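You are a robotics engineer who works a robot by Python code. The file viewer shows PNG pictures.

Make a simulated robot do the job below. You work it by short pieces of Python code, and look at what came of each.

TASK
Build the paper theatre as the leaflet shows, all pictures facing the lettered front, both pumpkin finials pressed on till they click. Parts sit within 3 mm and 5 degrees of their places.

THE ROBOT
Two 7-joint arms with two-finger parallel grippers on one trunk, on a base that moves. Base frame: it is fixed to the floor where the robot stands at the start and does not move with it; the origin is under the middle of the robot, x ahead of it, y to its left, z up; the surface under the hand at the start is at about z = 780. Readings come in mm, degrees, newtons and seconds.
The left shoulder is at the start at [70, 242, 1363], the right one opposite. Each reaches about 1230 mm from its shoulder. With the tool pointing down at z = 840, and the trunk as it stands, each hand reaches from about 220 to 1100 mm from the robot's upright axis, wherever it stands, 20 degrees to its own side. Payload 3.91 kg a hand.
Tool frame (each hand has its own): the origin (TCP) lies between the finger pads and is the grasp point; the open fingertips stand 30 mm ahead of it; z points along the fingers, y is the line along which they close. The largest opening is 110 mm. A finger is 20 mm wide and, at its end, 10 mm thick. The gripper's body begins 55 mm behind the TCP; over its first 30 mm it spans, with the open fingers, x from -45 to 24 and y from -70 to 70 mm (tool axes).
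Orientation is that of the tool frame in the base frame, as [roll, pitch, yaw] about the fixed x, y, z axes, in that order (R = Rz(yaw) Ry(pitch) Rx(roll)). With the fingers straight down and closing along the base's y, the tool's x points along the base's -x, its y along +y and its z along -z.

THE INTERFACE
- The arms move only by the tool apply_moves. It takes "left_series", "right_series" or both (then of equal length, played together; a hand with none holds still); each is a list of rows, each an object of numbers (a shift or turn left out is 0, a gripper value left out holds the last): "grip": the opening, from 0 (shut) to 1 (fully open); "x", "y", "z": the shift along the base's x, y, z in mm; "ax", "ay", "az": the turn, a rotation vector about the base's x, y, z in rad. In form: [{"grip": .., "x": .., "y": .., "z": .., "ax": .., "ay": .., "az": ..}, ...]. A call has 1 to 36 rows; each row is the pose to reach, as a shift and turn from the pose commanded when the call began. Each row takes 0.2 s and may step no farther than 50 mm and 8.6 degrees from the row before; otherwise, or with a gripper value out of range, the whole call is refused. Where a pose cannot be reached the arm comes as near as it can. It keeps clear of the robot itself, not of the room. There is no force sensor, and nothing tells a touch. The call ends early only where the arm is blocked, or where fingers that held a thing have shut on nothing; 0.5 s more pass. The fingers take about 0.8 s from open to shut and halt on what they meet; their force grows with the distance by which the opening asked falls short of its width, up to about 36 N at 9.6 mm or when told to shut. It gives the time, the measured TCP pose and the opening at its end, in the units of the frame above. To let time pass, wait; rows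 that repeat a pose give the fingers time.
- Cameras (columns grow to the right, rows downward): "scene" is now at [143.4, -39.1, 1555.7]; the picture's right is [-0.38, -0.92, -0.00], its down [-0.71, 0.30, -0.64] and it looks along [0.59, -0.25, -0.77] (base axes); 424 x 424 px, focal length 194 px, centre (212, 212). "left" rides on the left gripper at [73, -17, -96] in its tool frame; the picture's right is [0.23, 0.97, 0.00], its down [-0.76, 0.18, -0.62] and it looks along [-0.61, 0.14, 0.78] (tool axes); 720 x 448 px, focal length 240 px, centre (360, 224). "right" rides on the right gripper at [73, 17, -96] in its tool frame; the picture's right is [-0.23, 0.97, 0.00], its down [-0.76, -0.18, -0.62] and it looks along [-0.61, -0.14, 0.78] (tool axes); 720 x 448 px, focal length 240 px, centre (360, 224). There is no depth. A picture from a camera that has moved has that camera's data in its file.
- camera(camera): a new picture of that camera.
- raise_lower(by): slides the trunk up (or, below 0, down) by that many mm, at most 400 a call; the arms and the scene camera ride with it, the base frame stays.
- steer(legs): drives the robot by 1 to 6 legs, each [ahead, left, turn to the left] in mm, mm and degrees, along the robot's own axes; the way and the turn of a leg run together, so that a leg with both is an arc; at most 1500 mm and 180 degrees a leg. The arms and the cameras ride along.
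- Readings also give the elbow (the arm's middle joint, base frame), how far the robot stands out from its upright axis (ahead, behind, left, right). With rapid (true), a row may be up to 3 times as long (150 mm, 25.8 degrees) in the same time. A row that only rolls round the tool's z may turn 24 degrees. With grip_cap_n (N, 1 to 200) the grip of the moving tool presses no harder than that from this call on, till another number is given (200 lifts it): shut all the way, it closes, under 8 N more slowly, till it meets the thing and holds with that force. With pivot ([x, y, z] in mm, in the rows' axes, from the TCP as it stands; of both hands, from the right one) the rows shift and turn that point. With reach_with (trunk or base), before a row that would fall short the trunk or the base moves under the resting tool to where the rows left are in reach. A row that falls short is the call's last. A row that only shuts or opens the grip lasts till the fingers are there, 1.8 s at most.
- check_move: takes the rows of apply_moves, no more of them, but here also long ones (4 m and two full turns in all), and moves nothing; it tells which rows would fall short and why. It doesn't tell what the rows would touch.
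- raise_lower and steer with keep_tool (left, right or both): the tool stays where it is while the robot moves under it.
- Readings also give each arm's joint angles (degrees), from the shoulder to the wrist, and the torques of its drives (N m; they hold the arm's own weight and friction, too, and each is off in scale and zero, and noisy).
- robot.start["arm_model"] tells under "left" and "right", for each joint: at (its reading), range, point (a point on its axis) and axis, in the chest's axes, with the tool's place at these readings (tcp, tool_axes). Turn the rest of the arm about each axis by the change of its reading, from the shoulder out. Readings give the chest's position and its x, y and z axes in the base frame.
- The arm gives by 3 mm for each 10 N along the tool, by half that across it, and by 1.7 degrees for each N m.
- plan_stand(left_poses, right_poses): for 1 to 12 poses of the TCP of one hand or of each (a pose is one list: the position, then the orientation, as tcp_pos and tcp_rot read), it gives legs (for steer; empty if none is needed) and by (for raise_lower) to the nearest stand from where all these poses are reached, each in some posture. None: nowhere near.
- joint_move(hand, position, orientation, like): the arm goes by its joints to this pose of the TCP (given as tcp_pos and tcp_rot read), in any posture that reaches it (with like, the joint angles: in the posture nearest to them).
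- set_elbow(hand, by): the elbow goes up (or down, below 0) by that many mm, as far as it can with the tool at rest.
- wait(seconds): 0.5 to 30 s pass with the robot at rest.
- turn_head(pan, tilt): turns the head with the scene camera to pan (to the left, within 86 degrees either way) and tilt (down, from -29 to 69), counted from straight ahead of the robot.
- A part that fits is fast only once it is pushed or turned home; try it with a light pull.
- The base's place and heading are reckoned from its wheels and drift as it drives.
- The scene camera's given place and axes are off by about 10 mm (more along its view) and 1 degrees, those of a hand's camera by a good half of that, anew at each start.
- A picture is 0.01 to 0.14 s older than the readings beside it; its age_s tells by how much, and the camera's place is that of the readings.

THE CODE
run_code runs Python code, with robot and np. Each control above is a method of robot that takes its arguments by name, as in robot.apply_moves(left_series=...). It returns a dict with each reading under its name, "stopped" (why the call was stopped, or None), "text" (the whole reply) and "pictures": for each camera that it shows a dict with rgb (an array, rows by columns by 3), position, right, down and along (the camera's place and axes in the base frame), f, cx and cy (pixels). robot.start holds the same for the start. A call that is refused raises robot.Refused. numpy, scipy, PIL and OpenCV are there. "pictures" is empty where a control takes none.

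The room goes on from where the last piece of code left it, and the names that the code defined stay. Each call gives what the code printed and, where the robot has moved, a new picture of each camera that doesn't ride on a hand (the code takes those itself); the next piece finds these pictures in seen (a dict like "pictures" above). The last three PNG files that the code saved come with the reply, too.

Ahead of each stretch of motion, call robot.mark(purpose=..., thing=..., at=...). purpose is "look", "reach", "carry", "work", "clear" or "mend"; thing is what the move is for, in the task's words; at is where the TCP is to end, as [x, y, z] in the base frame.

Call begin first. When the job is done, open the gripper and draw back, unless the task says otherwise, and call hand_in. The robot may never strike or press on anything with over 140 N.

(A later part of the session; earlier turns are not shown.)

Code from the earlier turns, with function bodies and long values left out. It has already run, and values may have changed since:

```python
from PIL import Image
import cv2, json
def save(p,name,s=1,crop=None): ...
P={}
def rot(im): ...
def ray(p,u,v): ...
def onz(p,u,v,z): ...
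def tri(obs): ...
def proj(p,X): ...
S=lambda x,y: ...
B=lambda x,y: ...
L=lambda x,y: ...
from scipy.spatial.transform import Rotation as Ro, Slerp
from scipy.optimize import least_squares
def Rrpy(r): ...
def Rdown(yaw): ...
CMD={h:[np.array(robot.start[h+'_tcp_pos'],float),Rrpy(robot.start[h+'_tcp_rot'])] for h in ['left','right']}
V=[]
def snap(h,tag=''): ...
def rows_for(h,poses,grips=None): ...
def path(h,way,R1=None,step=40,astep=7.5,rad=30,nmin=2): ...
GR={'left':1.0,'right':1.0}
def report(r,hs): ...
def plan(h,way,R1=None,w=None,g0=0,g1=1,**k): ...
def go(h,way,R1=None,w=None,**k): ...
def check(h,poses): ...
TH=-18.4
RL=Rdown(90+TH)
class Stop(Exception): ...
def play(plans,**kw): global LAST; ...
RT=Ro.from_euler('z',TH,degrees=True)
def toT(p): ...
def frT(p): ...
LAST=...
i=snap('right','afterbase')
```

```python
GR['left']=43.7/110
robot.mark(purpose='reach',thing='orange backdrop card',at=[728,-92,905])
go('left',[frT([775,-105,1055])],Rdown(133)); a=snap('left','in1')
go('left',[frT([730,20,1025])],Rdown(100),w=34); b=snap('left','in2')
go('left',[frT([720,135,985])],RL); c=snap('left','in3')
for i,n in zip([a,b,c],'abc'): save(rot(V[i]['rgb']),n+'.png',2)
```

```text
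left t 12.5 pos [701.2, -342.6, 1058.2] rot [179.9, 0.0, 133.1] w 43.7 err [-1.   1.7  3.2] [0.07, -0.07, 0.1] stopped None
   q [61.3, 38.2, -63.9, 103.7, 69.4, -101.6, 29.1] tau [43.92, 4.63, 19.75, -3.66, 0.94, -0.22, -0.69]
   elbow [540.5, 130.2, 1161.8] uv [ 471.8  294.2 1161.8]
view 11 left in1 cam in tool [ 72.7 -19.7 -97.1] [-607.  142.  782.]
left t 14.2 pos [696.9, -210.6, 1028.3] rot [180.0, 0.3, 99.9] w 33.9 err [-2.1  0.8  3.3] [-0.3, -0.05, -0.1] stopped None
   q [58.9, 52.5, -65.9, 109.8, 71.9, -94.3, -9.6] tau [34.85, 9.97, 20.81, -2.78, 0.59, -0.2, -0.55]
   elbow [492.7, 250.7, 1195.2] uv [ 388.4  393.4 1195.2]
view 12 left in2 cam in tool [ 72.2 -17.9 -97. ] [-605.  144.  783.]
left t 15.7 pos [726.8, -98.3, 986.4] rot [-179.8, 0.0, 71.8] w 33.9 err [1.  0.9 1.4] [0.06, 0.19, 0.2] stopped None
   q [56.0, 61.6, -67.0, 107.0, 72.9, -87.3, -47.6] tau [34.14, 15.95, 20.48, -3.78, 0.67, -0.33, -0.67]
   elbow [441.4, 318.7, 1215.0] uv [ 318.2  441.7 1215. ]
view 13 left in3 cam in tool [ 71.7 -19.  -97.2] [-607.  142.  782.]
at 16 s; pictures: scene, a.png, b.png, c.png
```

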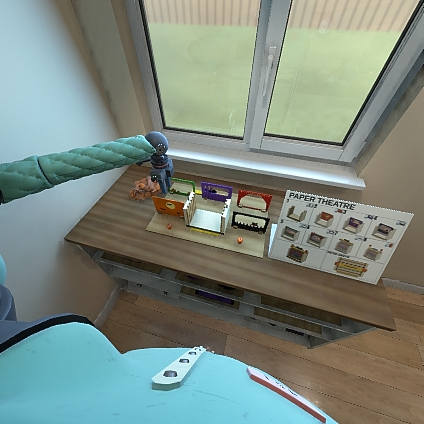

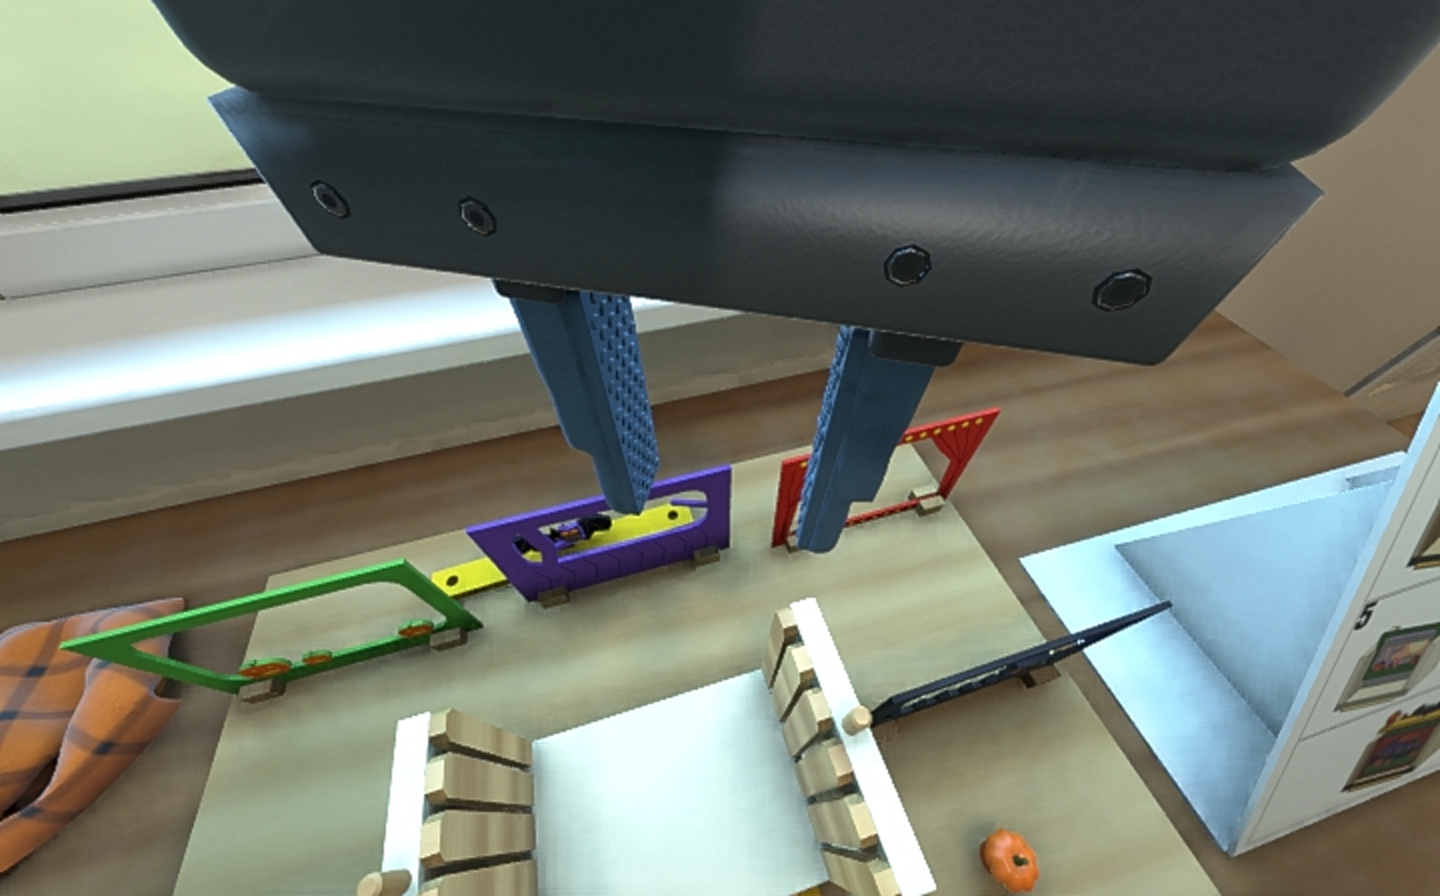

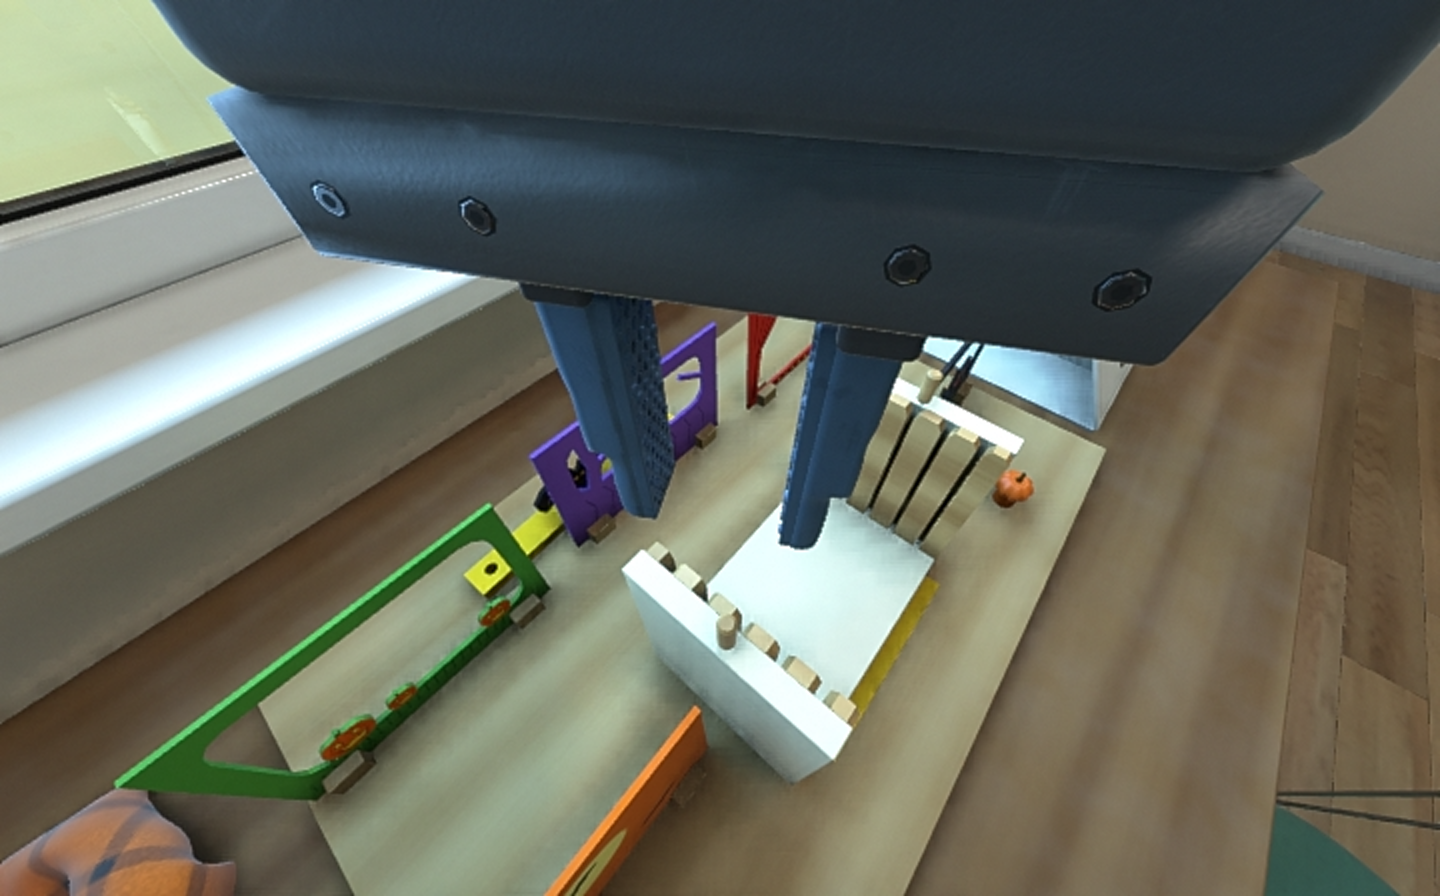

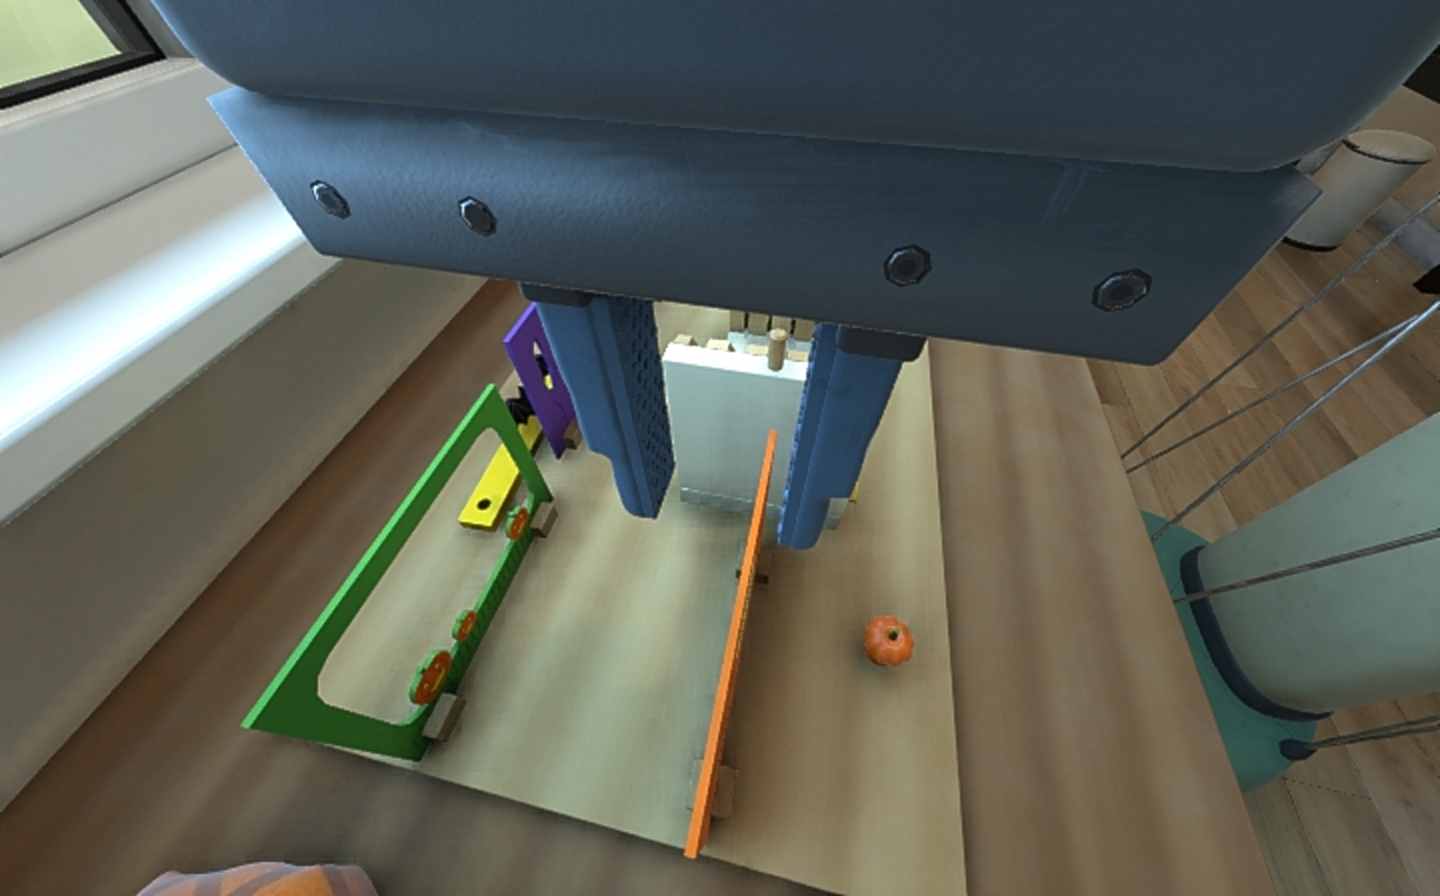

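```python
# all in table frame T, rotated pictures, coordinates at 2x
F=240.;C0=np.array([360.,224.])
def given(i):
    p=V[i];R=np.c_[-p['right'],-p['down'],p['along']]
    return toT(p['position']),RT.inv()*Ro.from_matrix(R)
def tcp_read(i): return toT(V[i]['tcp']),RT.inv()*Rrpy(V[i]['rot'])
def tcp_cmd(i): return toT(V[i]['cmd'][0]),RT.inv()*Ro.from_matrix(V[i]['cmd'][1])
ids=[1,3,4,5,9,11,12,13]
RM0=Ro.concatenate([tcp_read(i)[1].inv()*given(i)[1] for i in ids]).mean()
TM0=np.array([73,-17.3,-96.3]);print(np.round(RM0.as_matrix()*1000))
for i in ids: print(i,np.round((tcp_read(i)[1].inv()*given(i)[1]*RM0.inv()).as_rotvec(degrees=True),2).tolist(),np.round((given(i)[1]*RM0.inv()*tcp_cmd(i)[1].inv()).as_rotvec(degrees=True),2).tolist(),given(i)[0]-tcp_cmd(i)[1].apply(TM0)-tcp_cmd(i)[0],tcp_read(i)[0]-tcp_cmd(i)[0])
def pj(cam,X):
    d=cam[1].inv().apply(np.array(X,float)-cam[0]);return C0+F*d[...,:2]/d[...,2:3]
OBS={9:dict(bBL=(252,560),bBR=(901,640),hL=(368,637),hR=(590,656),rTL=(659,708),rTR=(979,754),pTL=(319,647),pBR=(631,719),gBR=(371,697),gTR=(254,656)),
11:dict(hL=(452,580),hR=(672,515),gTL=(61,646),gTR=(404,560),gBR=(483,627),pTL=(467,529),pTR=(731,466),rTL=(781,461),rTR=(999,409),rBL=(772,547),bBL=(268,576),LBo=(398,720),LBi=(430,712),RBi=(791,603),RBo=(814,598),RFo=(935,888),pegR=(861,716),pegL=(369,886),stemR=(1021,860)),
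12:dict(hL=(491,568),gTL=(115,783),gTR=(490,504),gBR=(550,590),pTL=(529,455),pTR=(715,322),rBL=(749,408),bBL=(258,706),LBo=(622,570),LBi=(641,549),RFo=(1024,440),pegL=(726,623),pegR=(934,374),oTR=(697,707),stemR=(1024,474),gBL=(316,800)),
13:dict(hL=(484,504),gTL=(243,725),gTR=(492,384),gBR=(553,499),pTL=(504,340),LBo=(663,359),LBi=(669,343),pegL=(778,333),oTR=(772,431),gBL=(418,761))}
names=sorted({k for o in OBS.values() for k in o if sum(k in q for q in OBS.values())>1});vs=list(OBS)
X0=np.array([toT(tri([(V[i],720-OBS[i][k][0]/2,448-OBS[i][k][1]/2) for i in vs if k in OBS[i]])[0]) for k in names])
def toolprior(i):
    g=given(i);R=g[1]*RM0.inv();t=tcp_read(i)
    return (g[0]-R.apply(TM0)+t[0])/2,Ro.concatenate([R,t[1]]).mean()
def unpack(x):
    tm=TM0+x[:3];rm=Ro.from_rotvec(x[3:6],degrees=True)*RM0;cams={}
    for j,i in enumerate(vs):
        d=x[6+6*j:12+6*j];p,R=TP[i];R=Ro.from_rotvec(d[3:],degrees=True)*R;p=p+d[:3]
        cams[i]=(p+R.apply(tm),R*rm)
    return tm,rm,cams,x[6+6*len(vs):].reshape(-1,3)
TP={i:toolprior(i) for i in vs}
def res(x):
    tm,rm,cams,X=unpack(x);r=[x[:3]/5,x[3:6]/.6]
    for j,i in enumerate(vs):
        d=x[6+6*j:12+6*j];r+=[d[:3]/.8,d[3:]/.1]
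        for k in OBS[i]:
            if k in names:r.append((pj(cams[i],X[names.index(k)])-np.array(OBS[i][k])/2)/.5)
    return np.concatenate(r)
s=least_squares(res,np.r_[np.zeros(6+6*len(vs)),X0.ravel()],loss='soft_l1')
tm,rm,cams,X=unpack(s.x);sd=np.sqrt(np.diag(np.linalg.inv(s.jac.T@s.jac)))
print(np.round(s.x[:6],2).tolist(),np.round(sd[:6],2).tolist(),np.sqrt(np.mean(s.fun**2)));print(s.x[6:30].reshape(-1,6))
for k,x in zip(names,X):print(k,x)
```

```text
[[-228.  762. -607.]
 [-974. -178.  142.]
 [   1.  623.  782.]]
1 [0.13, 0.05, 0.06] [-0.14, 0.01, -0.05] [-0.  -0.1  1.7] [0. 0. 0.]
3 [0.01, 0.02, -0.04] [0.3, -0.03, 49.24] [50.9 13.8 27.5] [46.9 77.  26.7]
4 [0.08, -0.09, 0.03] [-0.2, 0.5, 85.37] [55.5 42.  57.9] [ 83.  140.6  59.5]
5 [-0.05, 0.0, -0.01] [0.21, 0.72, 102.81] [ 61.7  80.5 103.9] [110.8 186.4 104. ]
9 [-0.03, -0.04, -0.05] [0.03, -0.04, 0.05] [-0.1  0.   2.1] [0. 0. 0.]
11 [0.02, -0.04, 0.02] [0.06, -0.07, 0.08] [-2.5 -1.3  4. ] [-1.5  1.2  3.2]
12 [-0.14, 0.12, -0.01] [-0.1, -0.21, -0.09] [-2.5 -0.3  3.6] [-2.3  0.1  3.3]
13 [-0.01, -0.03, 0.01] [-0.03, 0.19, 0.19] [-0.9 -0.3  2.4] [0.7 1.1 1.4]
[-0.91, -2.1, -0.01, -0.13, 0.94, 0.26] [3.1, 3.73, 4.99, 0.33, 0.24, 0.53] 1.0131050064367875
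[[ 0.2 -0.1 -0.3 -0.1  0.   0. ]
 [-0.2 -0.1  0.1  0.   0.   0. ]
 [ 0.2  0.6 -0.1  0.  -0.1 -0.1]
 [-0.2 -0.3  0.3 -0.   0.   0. ]]
LBi [769.9  25.4 921.7]
LBo [769.5  38.  921.9]
RFo [ 660.9 -155.2  920.6]
bBL [948.9 232.2 777.8]
gBL [857.8 220.1 789.3]
gBR [860.1  57.4 786.1]
gTL [859.2 219.3 903.1]
gTR [861.3  56.  901.5]
hL [899.   76.7 797.5]
hR [ 908.4 -100.5  798. ]
oTR [709.9  54.1 900.9]
pTL [871.6  22.5 902.6]
pTR [ 872.8 -141.2  901.7]
pegL [714.7  30.3 942. ]
pegR [ 716.7 -148.3  939.8]
rBL [ 861.5 -174.4  788.7]
rTL [ 867.3 -174.   901.9]
rTR [ 868.8 -337.3  901.3]
stemR [ 641.9 -232.5  822.5]
at 16 s; pictures: none, as the robot has not moved
```

```python
def zoom(i,box,s=6,lines=None,ptsd=None,grid=20):
    # box in 2x rotated coords; s = scale per 2x unit
    x0,y0,x1,y1=[int(b//2*2) for b in box]
    im=rot(V[i]['rgb'])[y0//2:y1//2,x0//2:x1//2]
    im=cv2.resize(im,None,fx=2*s,fy=2*s,interpolation=cv2.INTER_CUBIC).copy()
    for x in range(-(-x0//grid)*grid,x1,grid):
        X=int((x-x0)*s);cv2.line(im,(X,0),(X,8),(255,255,0),1);cv2.putText(im,str(x),(X-12,20),0,.4,(255,255,0),1)
    for y in range(-(-y0//grid)*grid,y1,grid):
        Y=int((y-y0)*s);cv2.line(im,(0,Y),(8,Y),(255,255,0),1);cv2.putText(im,str(y),(10,Y+4),0,.4,(255,255,0),1)
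    f=lambda q:tuple(int(round(np.clip(((2*a-b)*s-.5),-2e4,2e4)*16)) for a,b in zip(q,(x0,y0)))
    for l in (lines or []): cv2.line(im,f(l[0]),f(l[1]),l[2] if len(l)>2 else (255,0,255),1,cv2.LINE_AA,4)
    for q in (ptsd if ptsd is not None else []): cv2.circle(im,f(q),32,(0,255,255),-1,cv2.LINE_AA,4)
    return im
def sv(im,n): Image.fromarray(im).save(n+'.png')
sv(np.vstack([zoom(1,(490,420,990,600),3),zoom(4,(490,420,990,600),3)]),'a')
sv(np.vstack([zoom(5,(570,430,890,570),4.5),zoom(13,(570,430,890,570),4.5)]),'b')
sv(np.hstack([zoom(11,(350,596,560,896),3.6),zoom(11,(740,596,950,896),3.6)]),'c')
```

```text
at 16 s; pictures: a.png, b.png, c.png
```

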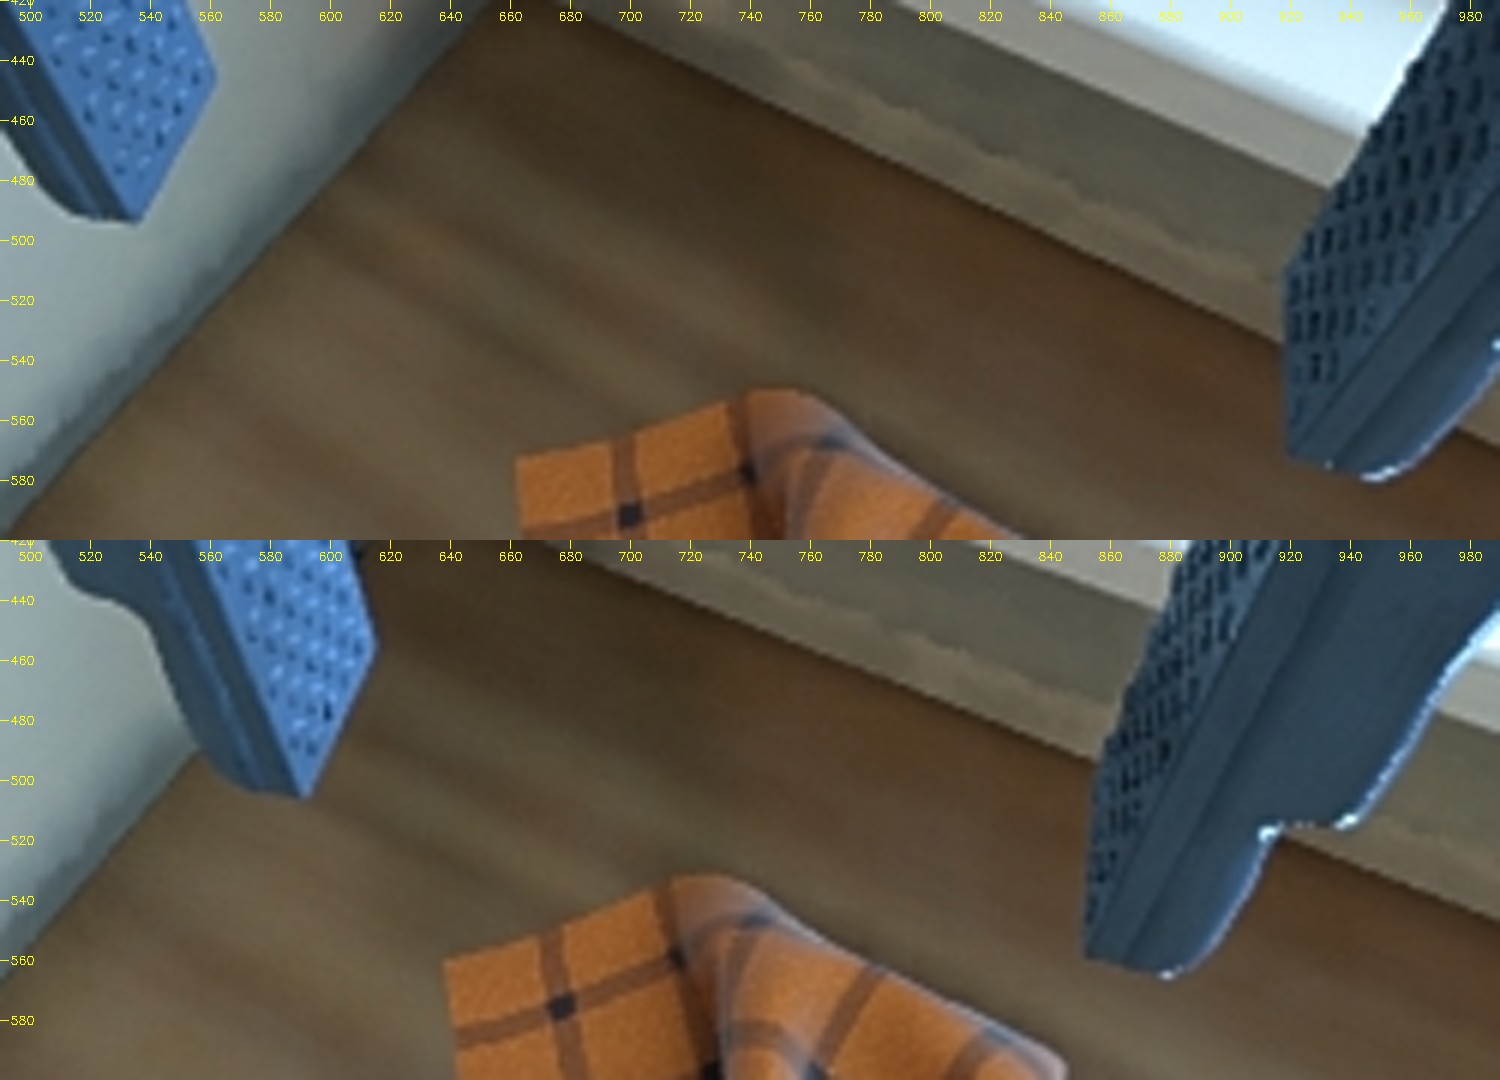

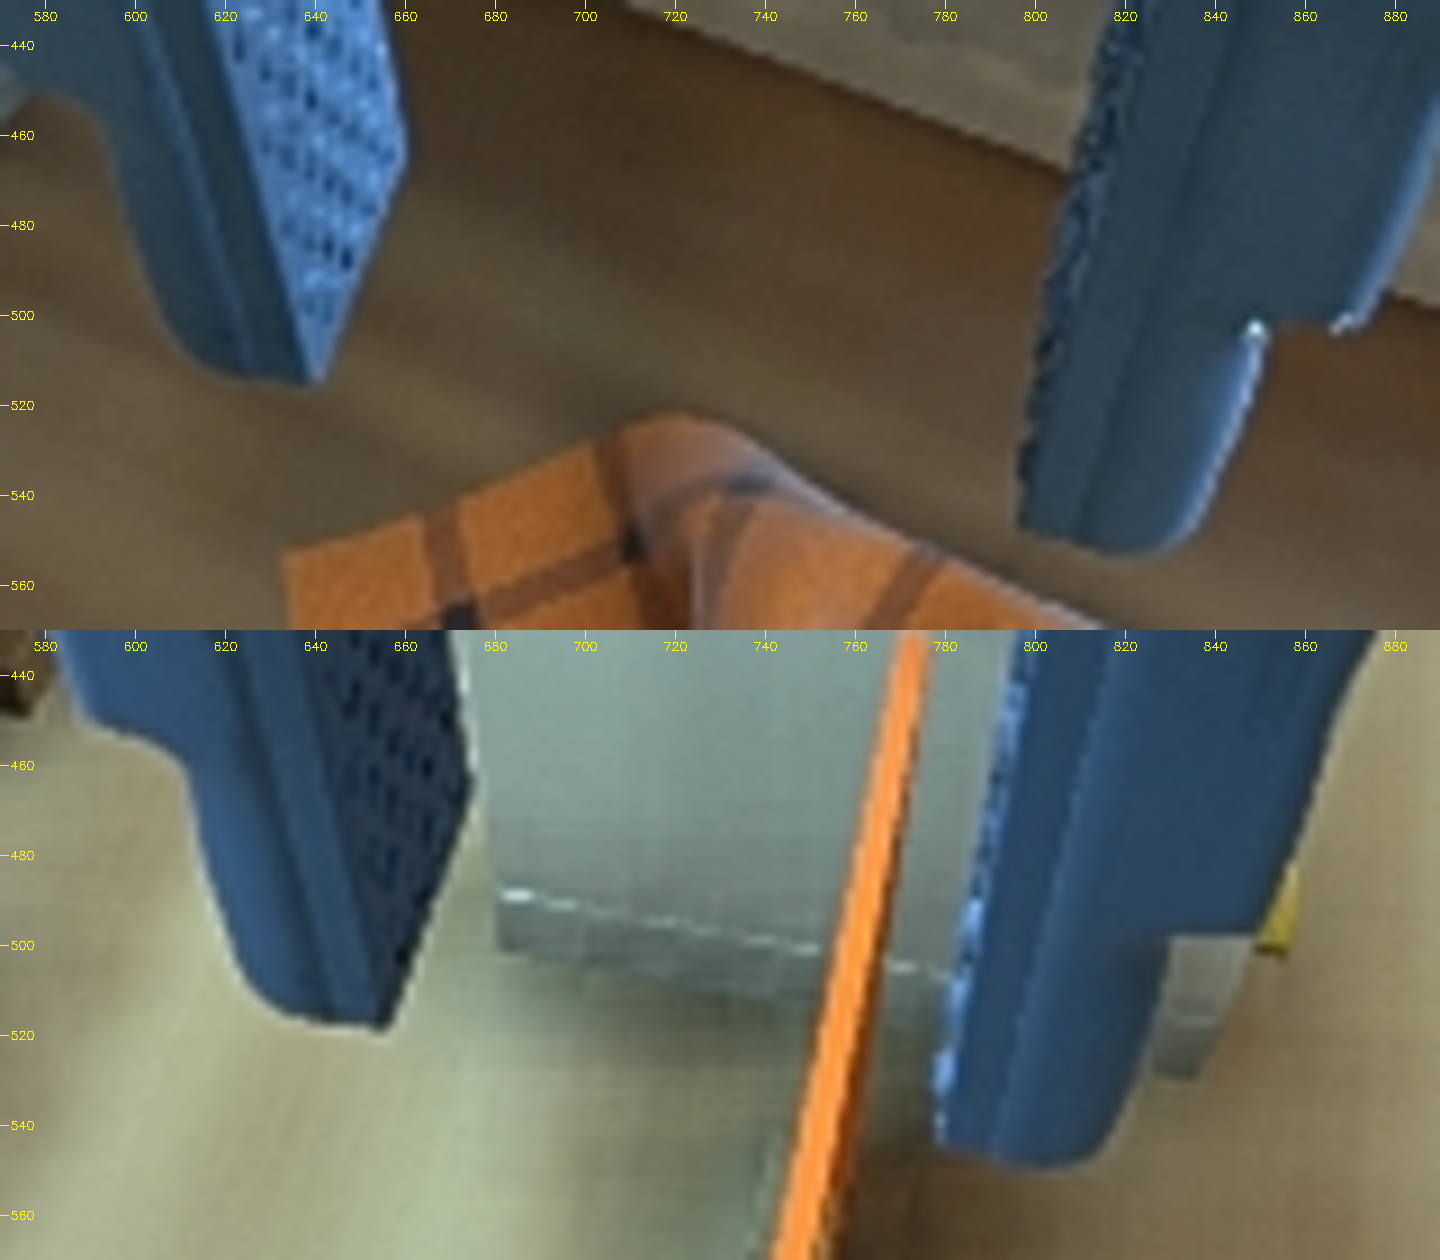

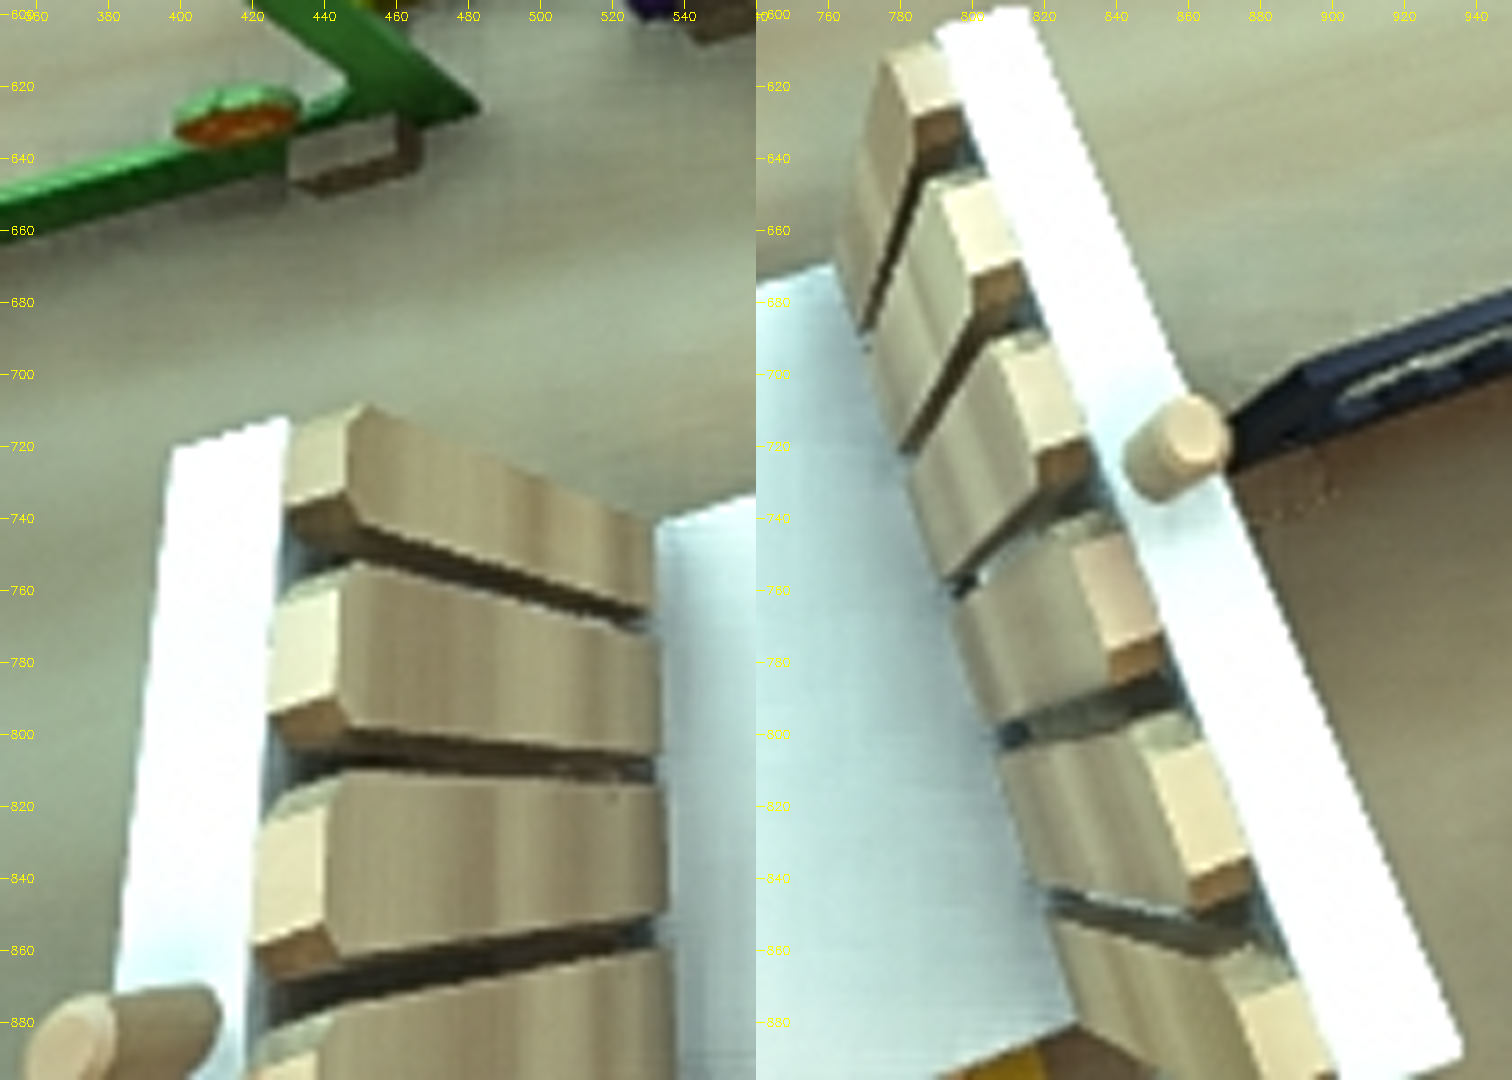

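```python
def Rv(a): return cv2.Rodrigues(np.radians(np.array(a,float)))[0]
RM0m=RM0.as_matrix()
FING=[(110.1,1,1,536,495.5),(110.1,1,-1,563,446),(110.1,-1,1,918.5,572),(110.1,-1,-1,917.5,510),(74.1,1,1,592.5,507),(74.1,1,-1,616,455),(74.1,-1,1,851,558.5),(43.7,1,1,641,516.5),(43.7,1,-1,661,464),(43.7,-1,1,796,547.5),(33.9,1,1,656.5,520),(33.9,1,-1,676,465),(33.9,-1,1,777.5,544)]
M={};PR={}
def setp(k,v,s): M[k]=np.array(v,float);PR[k]=(np.array(v,float),np.ones(len(v))*np.array(s,float))
setp('he',[0]*6,[5,5,5,.6,.6,.6]);M['he']=s.x[:6].copy()
setp('fing',[10,30,0],[1,.7,.4])
setp('th',[715.7,-59,921.3,0,0,.6],[20,20,20,.15,.15,5])
setp('thd',[83.5,95.7,55,77,20,2.2,5.5,6,128,89.3,4.5,20],[3]*8+[10,3,2,4]) # inner,outer,halfdepth,ribface,pitch,slothalf,ribtophalf,chamfer,height,pegv,pegr,pegh
setp('cd',[163.5,114,3],[3,3,1])
for k,u,v,y in [('orange',709.5,135.8,0),('green',860.3,137.7,.7),('purple',872.2,-59.4,.4),('red',868,-255.6,.5),('black',722,-255,.5)]: setp(k,[u,v,901.7,0,0,y],[20,20,20,.15,3,5])
setp('beam',[903.7,-12,797.7,0,0,3],[20,20,20,.15,.15,5]);setp('bd',[13,103,8],[3,5,4])
for k,x in zip(names,X): setp('p_'+k,x,100)
TPm={}
def addview(i):
    p,R=toolprior(i);TPm[i]=(p,R.as_matrix());setp('v%d'%i,[0]*6,[.8]*3+[.08]*3)
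for j,i in enumerate(vs): addview(i);M['v%d'%i]=s.x[6+6*j:12+6*j].copy()
def tool(i):
    d=M['v%d'%i];return TPm[i][0]+d[:3],Rv(d[3:])@TPm[i][1]
def mount(): return TM0+M['he'][:3],Rv(M['he'][3:])@RM0m
def cam(i):
    p,R=tool(i);t,r=mount();return p+R@t,R@r
def pjm(c,X):
    d=(np.array(X,float)-c[0])@c[1];return C0+F*d[...,:2]/np.maximum(d[...,2:3],1e-3)
def opose(k,i=None):
    m=M[k];p,R=m[:3],Rv(m[3:6])
    if k.startswith('h_'):
        tp,tR=tool(i);B=tR@np.array([[0,1,0],[1,0,0],[0,0,-1.]]);return tp+B@p,B@R
    return p,R
def boxsegs(lo,hi):
    S=[]
    for ax in range(3):
        o=[a for a in range(3) if a!=ax]
        for a in (lo,hi):
            for b in (lo,hi):
                p=[0]*3;q=[0]*3;p[ax]=lo[ax];q[ax]=hi[ax];p[o[0]]=q[o[0]]=a[o[0]];p[o[1]]=q[o[1]]=b[o[1]];S.append([p,q])
    return S
def geom(k):
    if k.startswith('th'):
        a,b,d,c,p,sl,t,ch,H,pv,pr,ph=M['thd'];S=[];Bx=[([-d,-b,-H-12],[d,b,-H])]
        for g in (1,-1):
            S+=[[[-d,g*b,0],[d,g*b,0]],[[-d,g*a,0],[d,g*a,0]]]
            for e in (1,-1): S+=[[[e*d,g*a,0],[e*d,g*b,0]],[[e*d,g*b,0],[e*d,g*b,-H]]]
            Bx.append(([-d,min(g*a,g*b),-H],[d,max(g*a,g*b),0]));Bx.append(([-pr,g*pv-pr,0],[pr,g*pv+pr,ph]))
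            for j in range(6):
                u=(j-2.5)*p;hw=p/2-sl
                Bx.append(([u-hw,min(g*a,g*c),-H],[u+hw,max(g*a,g*c),-ch]))
                for e in (1,-1):
                    if (j,e) in((0,-1),(5,1)):continue
                    S.append([[u+e*hw,g*c,-ch-2],[u+e*hw,g*c,-H+3]])
        S.append([[d,-c,-H],[d,c,-H]])
        return np.array(S,float),Bx
    if 'beam' in k:
        a,b,h=M['bd'];lo,hi=[-a,-b,-h],[a,b,0];return np.array(boxsegs(lo,hi),float),[(lo,hi),([-2,-36,0],[2,36,26])]
    w,h,t=M['cd'];lo,hi=[-t/2,-w/2,-h],[t/2,w/2,0]
    return np.array(boxsegs(lo,hi),float),[(lo,hi)]
def hit(o,X,lo,hi,eps=.15):
    d=X-o;d=np.where(abs(d)<1e-9,1e-9,d);t1=(np.array(lo)+eps-o)/d;t2=(np.array(hi)-eps-o)/d
    tn=np.minimum(t1,t2).max(1);tf=np.maximum(t1,t2).min(1);return (tn<tf)&(tn<1)&(tf>0)
def visible(i,X,objs):
    c=cam(i);q=pjm(c,X);ok=(q[:,0]>5)&(q[:,0]<715)&(q[:,1]<443)&(q[:,1]>131+(q[:,0]-160)*.134)
    tp,tR=tool(i);w=V[i]['w']/2;o=(c[0]-tp)@tR;Xt=(X-tp)@tR
    for lo,hi in [([-12,w-2,-60],[12,w+12,33]),([-12,-w-12,-60],[12,-w+2,33]),([-13,w-2,-60],[13,w+20,10]),([-13,-w-20,-60],[13,-w+2,10])]: ok&=~hit(o,Xt,lo,hi)
    for k in objs:
        p,R=opose(k,i)
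        for lo,hi in geom(k)[1]: ok&=~hit((c[0]-p)@R,(X-p)@R,lo,hi,.02)
    return ok
from scipy.ndimage import map_coordinates
ED={};OBJ={}
def measure(i,rng=2.0,use=None,thr=10):
    objs=OBJ[i];im=rot(V[i]['rgb']).astype(float);c=cam(i);out={}
    for k in (use or objs):
        S,_=geom(k);p,R=opose(k,i);rec=[];Q=[pjm(c,sg@R.T+p) for sg in S];vis=[]
        for si,sg in enumerate(S):
            W=sg@R.T+p;q=Q[si];Lp=np.linalg.norm(q[1]-q[0])
            if Lp<6:continue
            n=int(min(30,max(2,Lp/4)));ts=(np.arange(n)+.5)/n;m=2/Lp;ts=m+ts*(1-2*m);Xs=W[0]+ts[:,None]*(W[1]-W[0])
            ok=visible(i,Xs,objs);dn=(q[1]-q[0])/Lp;nn=np.array([-dn[1],dn[0]])
            for t,x in zip(ts[ok],pjm(c,Xs[ok])):
                o=np.arange(-rng-.5,rng+.51,.25);prof=0
                for a in(-1,0,1):
                    pp=x+o[:,None]*nn+a*dn-.5
                    prof=prof+np.stack([map_coordinates(im[...,ch],[pp[:,1],pp[:,0]],order=1) for ch in range(3)],1)/3
                g=np.linalg.norm(prof[4:]-prof[:-4],axis=1);oo=o[2:-2]
                pk=[j for j in range(1,len(g)-1) if g[j]>=g[j-1] and g[j]>g[j+1] and g[j]>thr and g[j]>.45*g.max()]
                if not pk:continue
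                j=max(pk,key=lambda j:g[j]*np.exp(-(oo[j]/rng)**2));den=g[j-1]-2*g[j]+g[j+1]
                e=oo[j]+.25*.5*(g[j-1]-g[j+1])/den
                rec.append([si,t,*(x+e*nn),*nn])
        if rec:out[k]=np.array(rec)
    ED[i]=out
def eres(i,G):
    c=cam(i);r=[]
    for k,E in ED.get(i,{}).items():
        if k not in G:G[k]=geom(k)[0]
        S=G[k][E[:,0].astype(int)];p,R=opose(k,i);Xs=(S[:,0]+E[:,1:2]*(S[:,1]-S[:,0]))@R.T+p
        r.append(((pjm(c,Xs)-E[:,2:4])*E[:,4:6]).sum(1)/.5)
    for k,q in OBS.get(i,{}).items():
        if 'p_'+k in M:r.append((pjm(c,M['p_'+k])-np.array(q)/2)/.8)
    return r
def solve(free,views,verbose=True):
    n=[len(M[k]) for k in free];ix=np.r_[0,np.cumsum(n)]
    def f(x):
        for j,k in enumerate(free):M[k]=x[ix[j]:ix[j+1]].copy()
        r=[(M[k]-PR[k][0])/PR[k][1] for k in free];G={}
        if 'he' in free:
            fx,fz,fw=M['fing'];A=np.array(FING)
            r.append(((pjm(mount(),np.c_[A[:,2]*fx,A[:,1]*(A[:,0]/2+fw),np.ones(len(A))*fz])-A[:,3:]/2)/.3).ravel())
        for i in views:
            for e in eres(i,G): r.append(np.sign(e)*np.sqrt(np.log1p(e*e)))
        return np.concatenate(r)
    so=least_squares(f,np.concatenate([M[k] for k in free]),x_scale='jac',max_nfev=25,ftol=1e-5);f(so.x)
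    sd=np.sqrt(np.diag(np.linalg.inv(so.jac.T@so.jac)))
    if verbose:
        print('rms',round(float(np.sqrt(np.mean(so.fun**2))),2),'n',len(so.fun))
        for j,k in enumerate(free):
            if not k.startswith('p_'):print(k,np.round(M[k],2).tolist(),'+-',np.round(sd[ix[j]:ix[j+1]],2).tolist())
def overlay(i,objs=None):
    c=cam(i);Ls=[]
    for k in (objs or OBJ[i]):
        p,R=opose(k,i)
        for sg in geom(k)[0]:
            W=sg@R.T+p;Xs=W[0]+np.linspace(0,1,25)[:,None]*(W[1]-W[0]);ok=visible(i,Xs,OBJ[i]);q=pjm(c,Xs)
            Ls+=[(q[j],q[j+1]) for j in range(24) if ok[j] and ok[j+1]]
    return Ls
CARDS=['orange','green','purple','red','black']
for i in vs:OBJ[i]=['th','beam']+CARDS
pn=['p_'+k for k in names]
solve(['he','fing']+['v%d'%i for i in vs]+pn,vs)
for k in pn:print(k,M[k])
```

```text
rms 0.39 n 218
he [0.2, 0.86, 4.07, -0.3, 0.56, 0.36] +- [0.56, 0.56, 0.84, 0.19, 0.23, 0.11]
fing [9.84, 29.92, 0.67] +- [0.07, 0.69, 0.12]
v9 [-0.02, -0.29, -0.24, -0.03, 0.01, 0.01] +- [0.67, 0.71, 0.71, 0.08, 0.08, 0.08]
v11 [0.19, 0.08, -0.02, 0.0, 0.01, -0.01] +- [0.51, 0.61, 0.64, 0.07, 0.08, 0.07]
v12 [0.25, 0.5, 0.05, 0.02, -0.02, -0.0] +- [0.53, 0.55, 0.59, 0.08, 0.08, 0.07]
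v13 [-0.42, -0.29, 0.21, -0.01, 0.0, -0.01] +- [0.58, 0.7, 0.63, 0.08, 0.08, 0.08]
p_LBi [772.1  27.1 920.4]
p_LBo [771.6  39.5 920.6]
p_RFo [ 664.  -150.7  920.6]
p_bBL [943.5 227.7 780.2]
p_gBL [859.3 218.8 789.8]
p_gBR [861.5  58.1 787.7]
p_gTL [860.3 218.7 902. ]
p_gTR [862.4  57.3 901.1]
p_hL [900.   77.3 798.8]
p_hR [909.3 -97.8 799.8]
p_oTR [712.8  55.5 899.4]
p_pTL [872.6  24.1 902.3]
p_pTR [ 873.4 -137.9  901.9]
p_pegL [717.3  32.1 940.2]
p_pegR [ 718.7 -144.2  939.5]
p_rBL [ 862.4 -170.6  791.2]
p_rTL [ 867.9 -170.7  901.6]
p_rTR [ 868.8 -331.5  901.8]
p_stemR [ 645.9 -226.3  825.1]
at 16 s; pictures: none, as the robot has not moved
```

```python
def init(k,v):M[k]=np.array(v,float);PR[k]=(M[k].copy(),PR[k][1])
init('th',[718,-56,920.3,0,0,.5]);init('thd',[82.5,94.6,54,76,20,2.2,5.5,6,125,88.1,4.5,20]);init('cd',[161,111.5,3])
for k,u,v,y in [('orange',711.5,136.3,.7),('green',861.3,138,.7),('purple',873,-57,.3),('red',868.3,-251,.4),('black',724,-250,.5)]: init(k,[u,v,901.3,0,0,y])
init('beam',[904.6,-10.2,799.3,0,0,3])
def onzT(i,x,y,z):
    c=cam(i);d=c[1]@np.r_[(np.array([x,y])/2-C0)/F,1];return c[0]+d*(z-c[0][2])/d[2]
def onax(i,x,y,ax,val):
    c=cam(i);d=c[1]@np.r_[(np.array([x,y])/2-C0)/F,1];return c[0]+d*(val-c[0][ax])/d[ax]
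print(onax(11,532,742,0,771.5),onax(11,762,669,0,772.5),onzT(11,1171,603,901.5),onzT(13,691,856,901),onzT(11,446,733,920),onzT(11,444,758,920),onzT(11,443,790,920),onzT(11,440,820,920))
for q in [(358,620),(612,641),(613,672)]:print(onzT(9,*q,799.3))
for q in [(457,520),(490,527)]:print(onzT(13,*q,799.3))
sv(zoom(11,(0,380,1200,896),1.3,overlay(11)),'a');sv(zoom(12,(440,300,1100,896),2,overlay(12)),'b')
```

```text
[771.5  19.1 808.2] [ 772.5 -130.2  808.8] [ 725.3 -333.4  901.5] [710.2 217.4 901. ] [761.7  20.  920. ] [752.5  20.1 920. ] [741.4  19.8 920. ] [731.8  20.2 920. ]
[911.1  92.6 799.3]
[ 922.2 -111.2  799.3]
[ 900.8 -117.9  799.3]
[910.4  93.  799.3]
[886.3  92.9 799.3]
at 16 s; pictures: a.png, b.png
```

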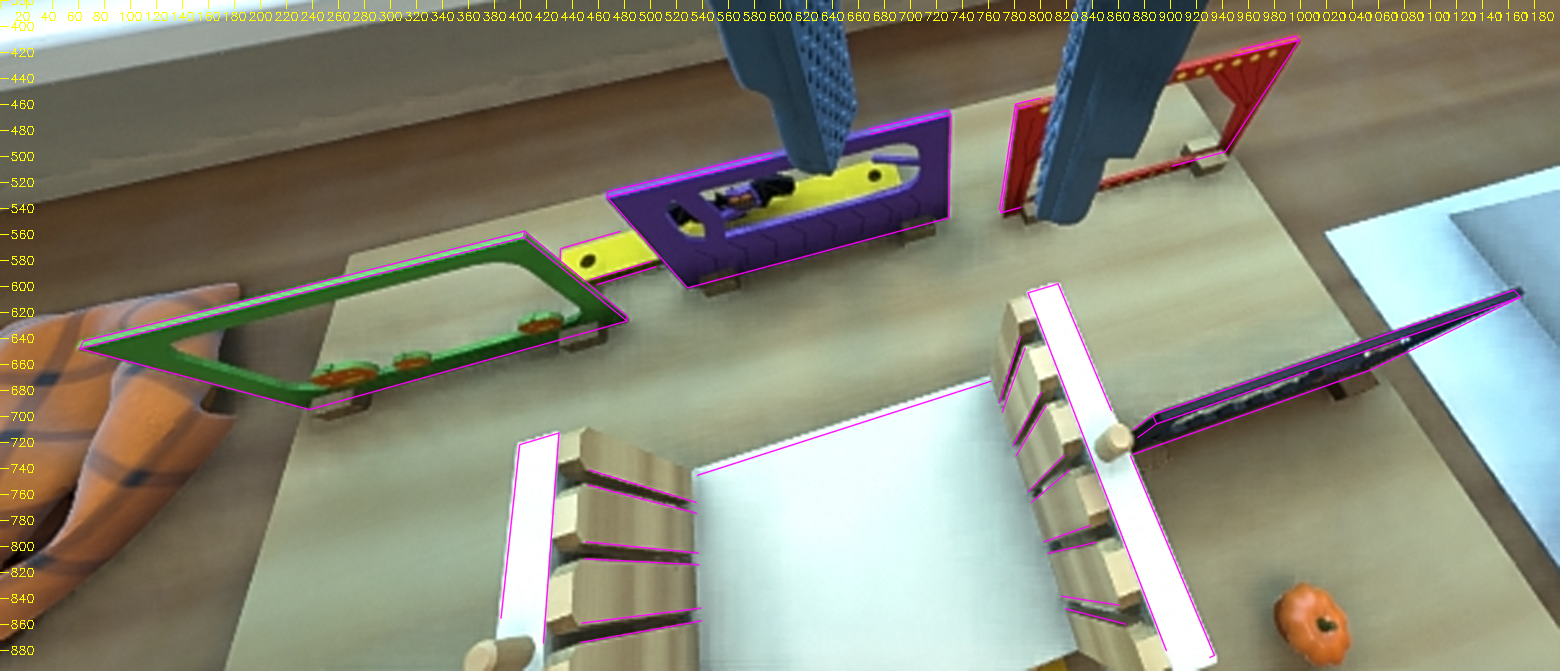

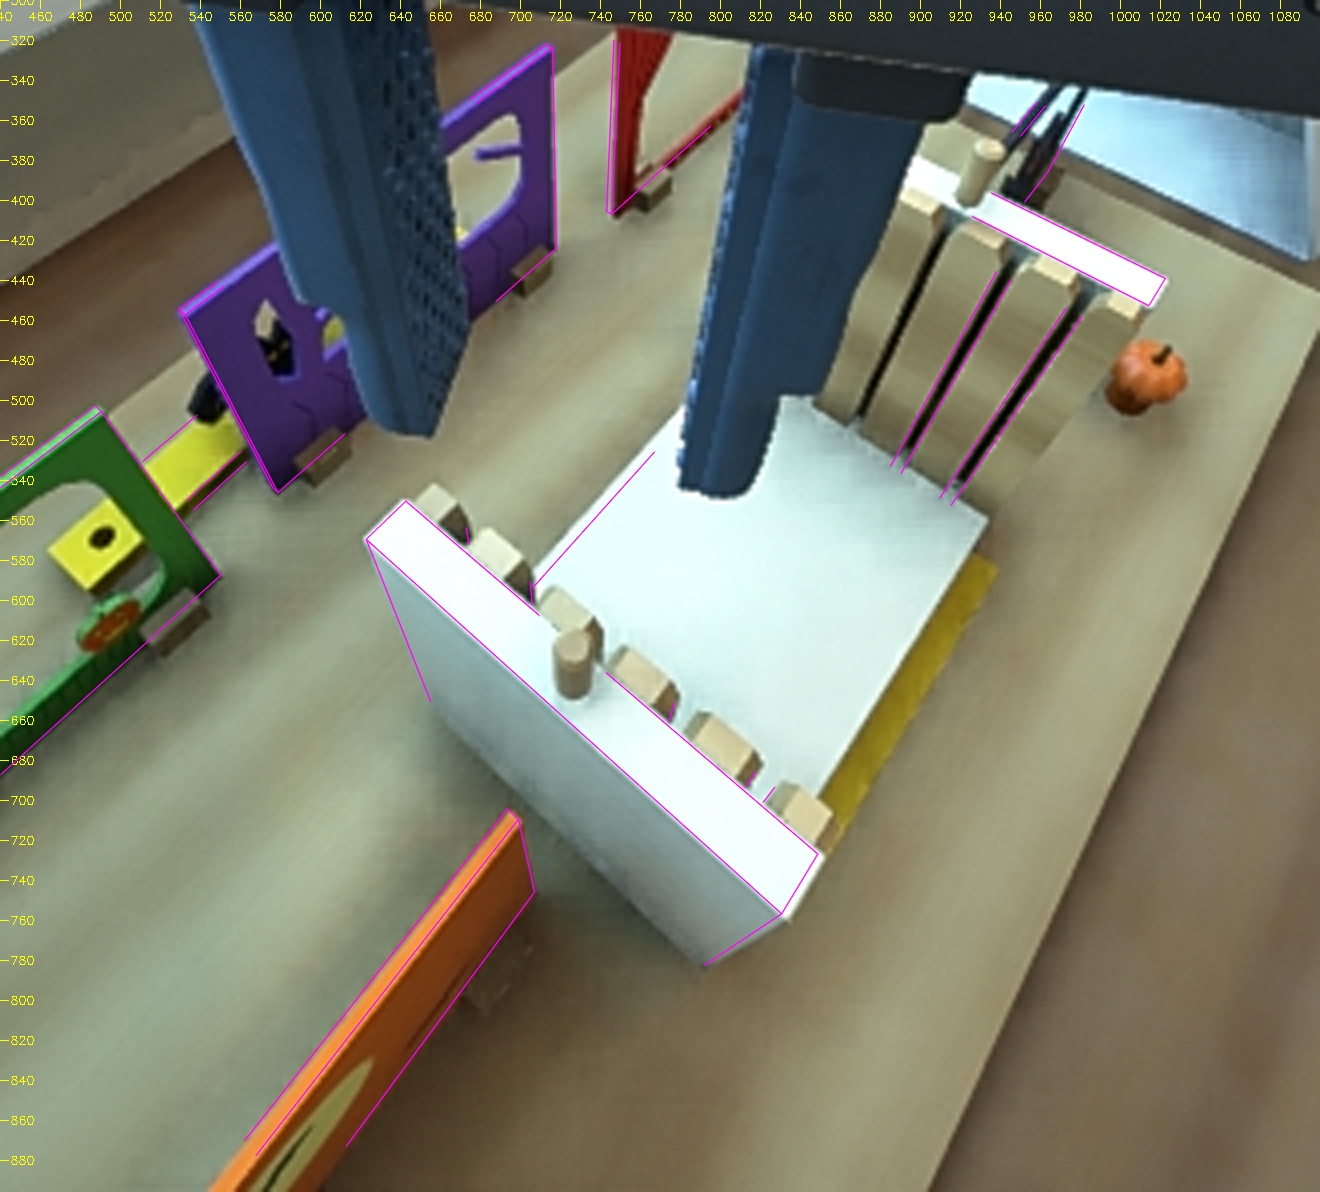

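```python
import time;t0=time.time()
init('thd',[82.5,94.6,54,75.5,20,2.0,5.5,6,112.5,88.1,4.5,20])
for it,rg in enumerate([2.5,1.5,1.25]):
    for i in vs:measure(i,rg)
    solve(['he','fing','th','thd','cd','beam','bd']+CARDS+['v%d'%i for i in vs]+pn,vs,it==2)
print(time.time()-t0)
for k in ['p_pegL','p_pegR','p_hL','p_hR','p_stemR','p_bBL']:print(k,M[k])
sv(zoom(11,(340,570,960,896),2.5,overlay(11)),'a');sv(zoom(13,(220,290,940,880),2,overlay(13)),'b')
```

```text
rms 0.44 n 2011
he [0.2, 0.96, 4.03, -0.26, 0.56, 0.38] +- [0.29, 0.29, 0.79, 0.09, 0.08, 0.08]
fing [9.84, 29.91, 0.67] +- [0.07, 0.69, 0.12]
th [717.6, -55.56, 920.68, -0.06, -0.07, 0.54] +- [0.47, 0.48, 1.0, 0.09, 0.1, 0.1]
thd [81.92, 94.79, 54.84, 74.91, 20.02, 1.84, 5.5, 6.0, 114.16, 88.1, 4.5, 20.0] +- [0.22, 0.26, 0.17, 0.32, 0.09, 0.04, 3.0, 3.0, 0.69, 3.0, 2.0, 4.0]
cd [161.42, 112.56, 3.3] +- [0.42, 0.48, 0.04]
beam [904.07, -10.64, 799.12, 0.02, 0.01, 3.34] +- [0.7, 0.74, 1.49, 0.15, 0.15, 0.16]
bd [12.03, 102.51, 8.65] +- [0.11, 0.43, 0.51]
orange [711.4, 136.61, 898.43, 0.01, -0.16, 0.63] +- [0.54, 0.66, 1.92, 0.15, 0.11, 0.11]
green [860.93, 138.27, 901.24, -0.03, -0.09, 0.5] +- [0.59, 0.59, 1.07, 0.08, 0.11, 0.1]
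purple [872.81, -56.35, 901.05, -0.0, -0.08, 0.52] +- [0.56, 0.52, 1.08, 0.11, 0.12, 0.11]
red [868.2, -251.96, 901.11, -0.04, -0.53, 0.58] +- [0.69, 0.86, 1.23, 0.14, 0.13, 0.11]
black [725.09, -254.02, 894.51, 0.01, -0.23, 0.57] +- [0.7, 2.02, 3.14, 0.15, 0.13, 0.12]
v9 [-0.15, -0.63, 0.23, -0.02, 0.03, 0.03] +- [0.56, 0.66, 0.6, 0.07, 0.07, 0.05]
v11 [0.38, 0.46, -0.71, 0.02, -0.01, 0.02] +- [0.44, 0.5, 0.46, 0.06, 0.06, 0.04]
v12 [0.26, 0.69, -0.08, -0.0, -0.05, -0.04] +- [0.45, 0.46, 0.44, 0.06, 0.05, 0.04]
v13 [-0.48, -0.52, 0.58, 0.01, 0.05, -0.0] +- [0.51, 0.64, 0.48, 0.07, 0.06, 0.06]
10.268492460250854
p_pegL [717.3  32.  940.4]
p_pegR [ 718.7 -143.5  939.9]
p_hL [899.8  77.2 798.9]
p_hR [909.4 -97.7 798.8]
p_stemR [ 646.3 -225.6  825.3]
p_bBL [943.3 227.3 780.5]
at 16 s; pictures: a.png, b.png
```

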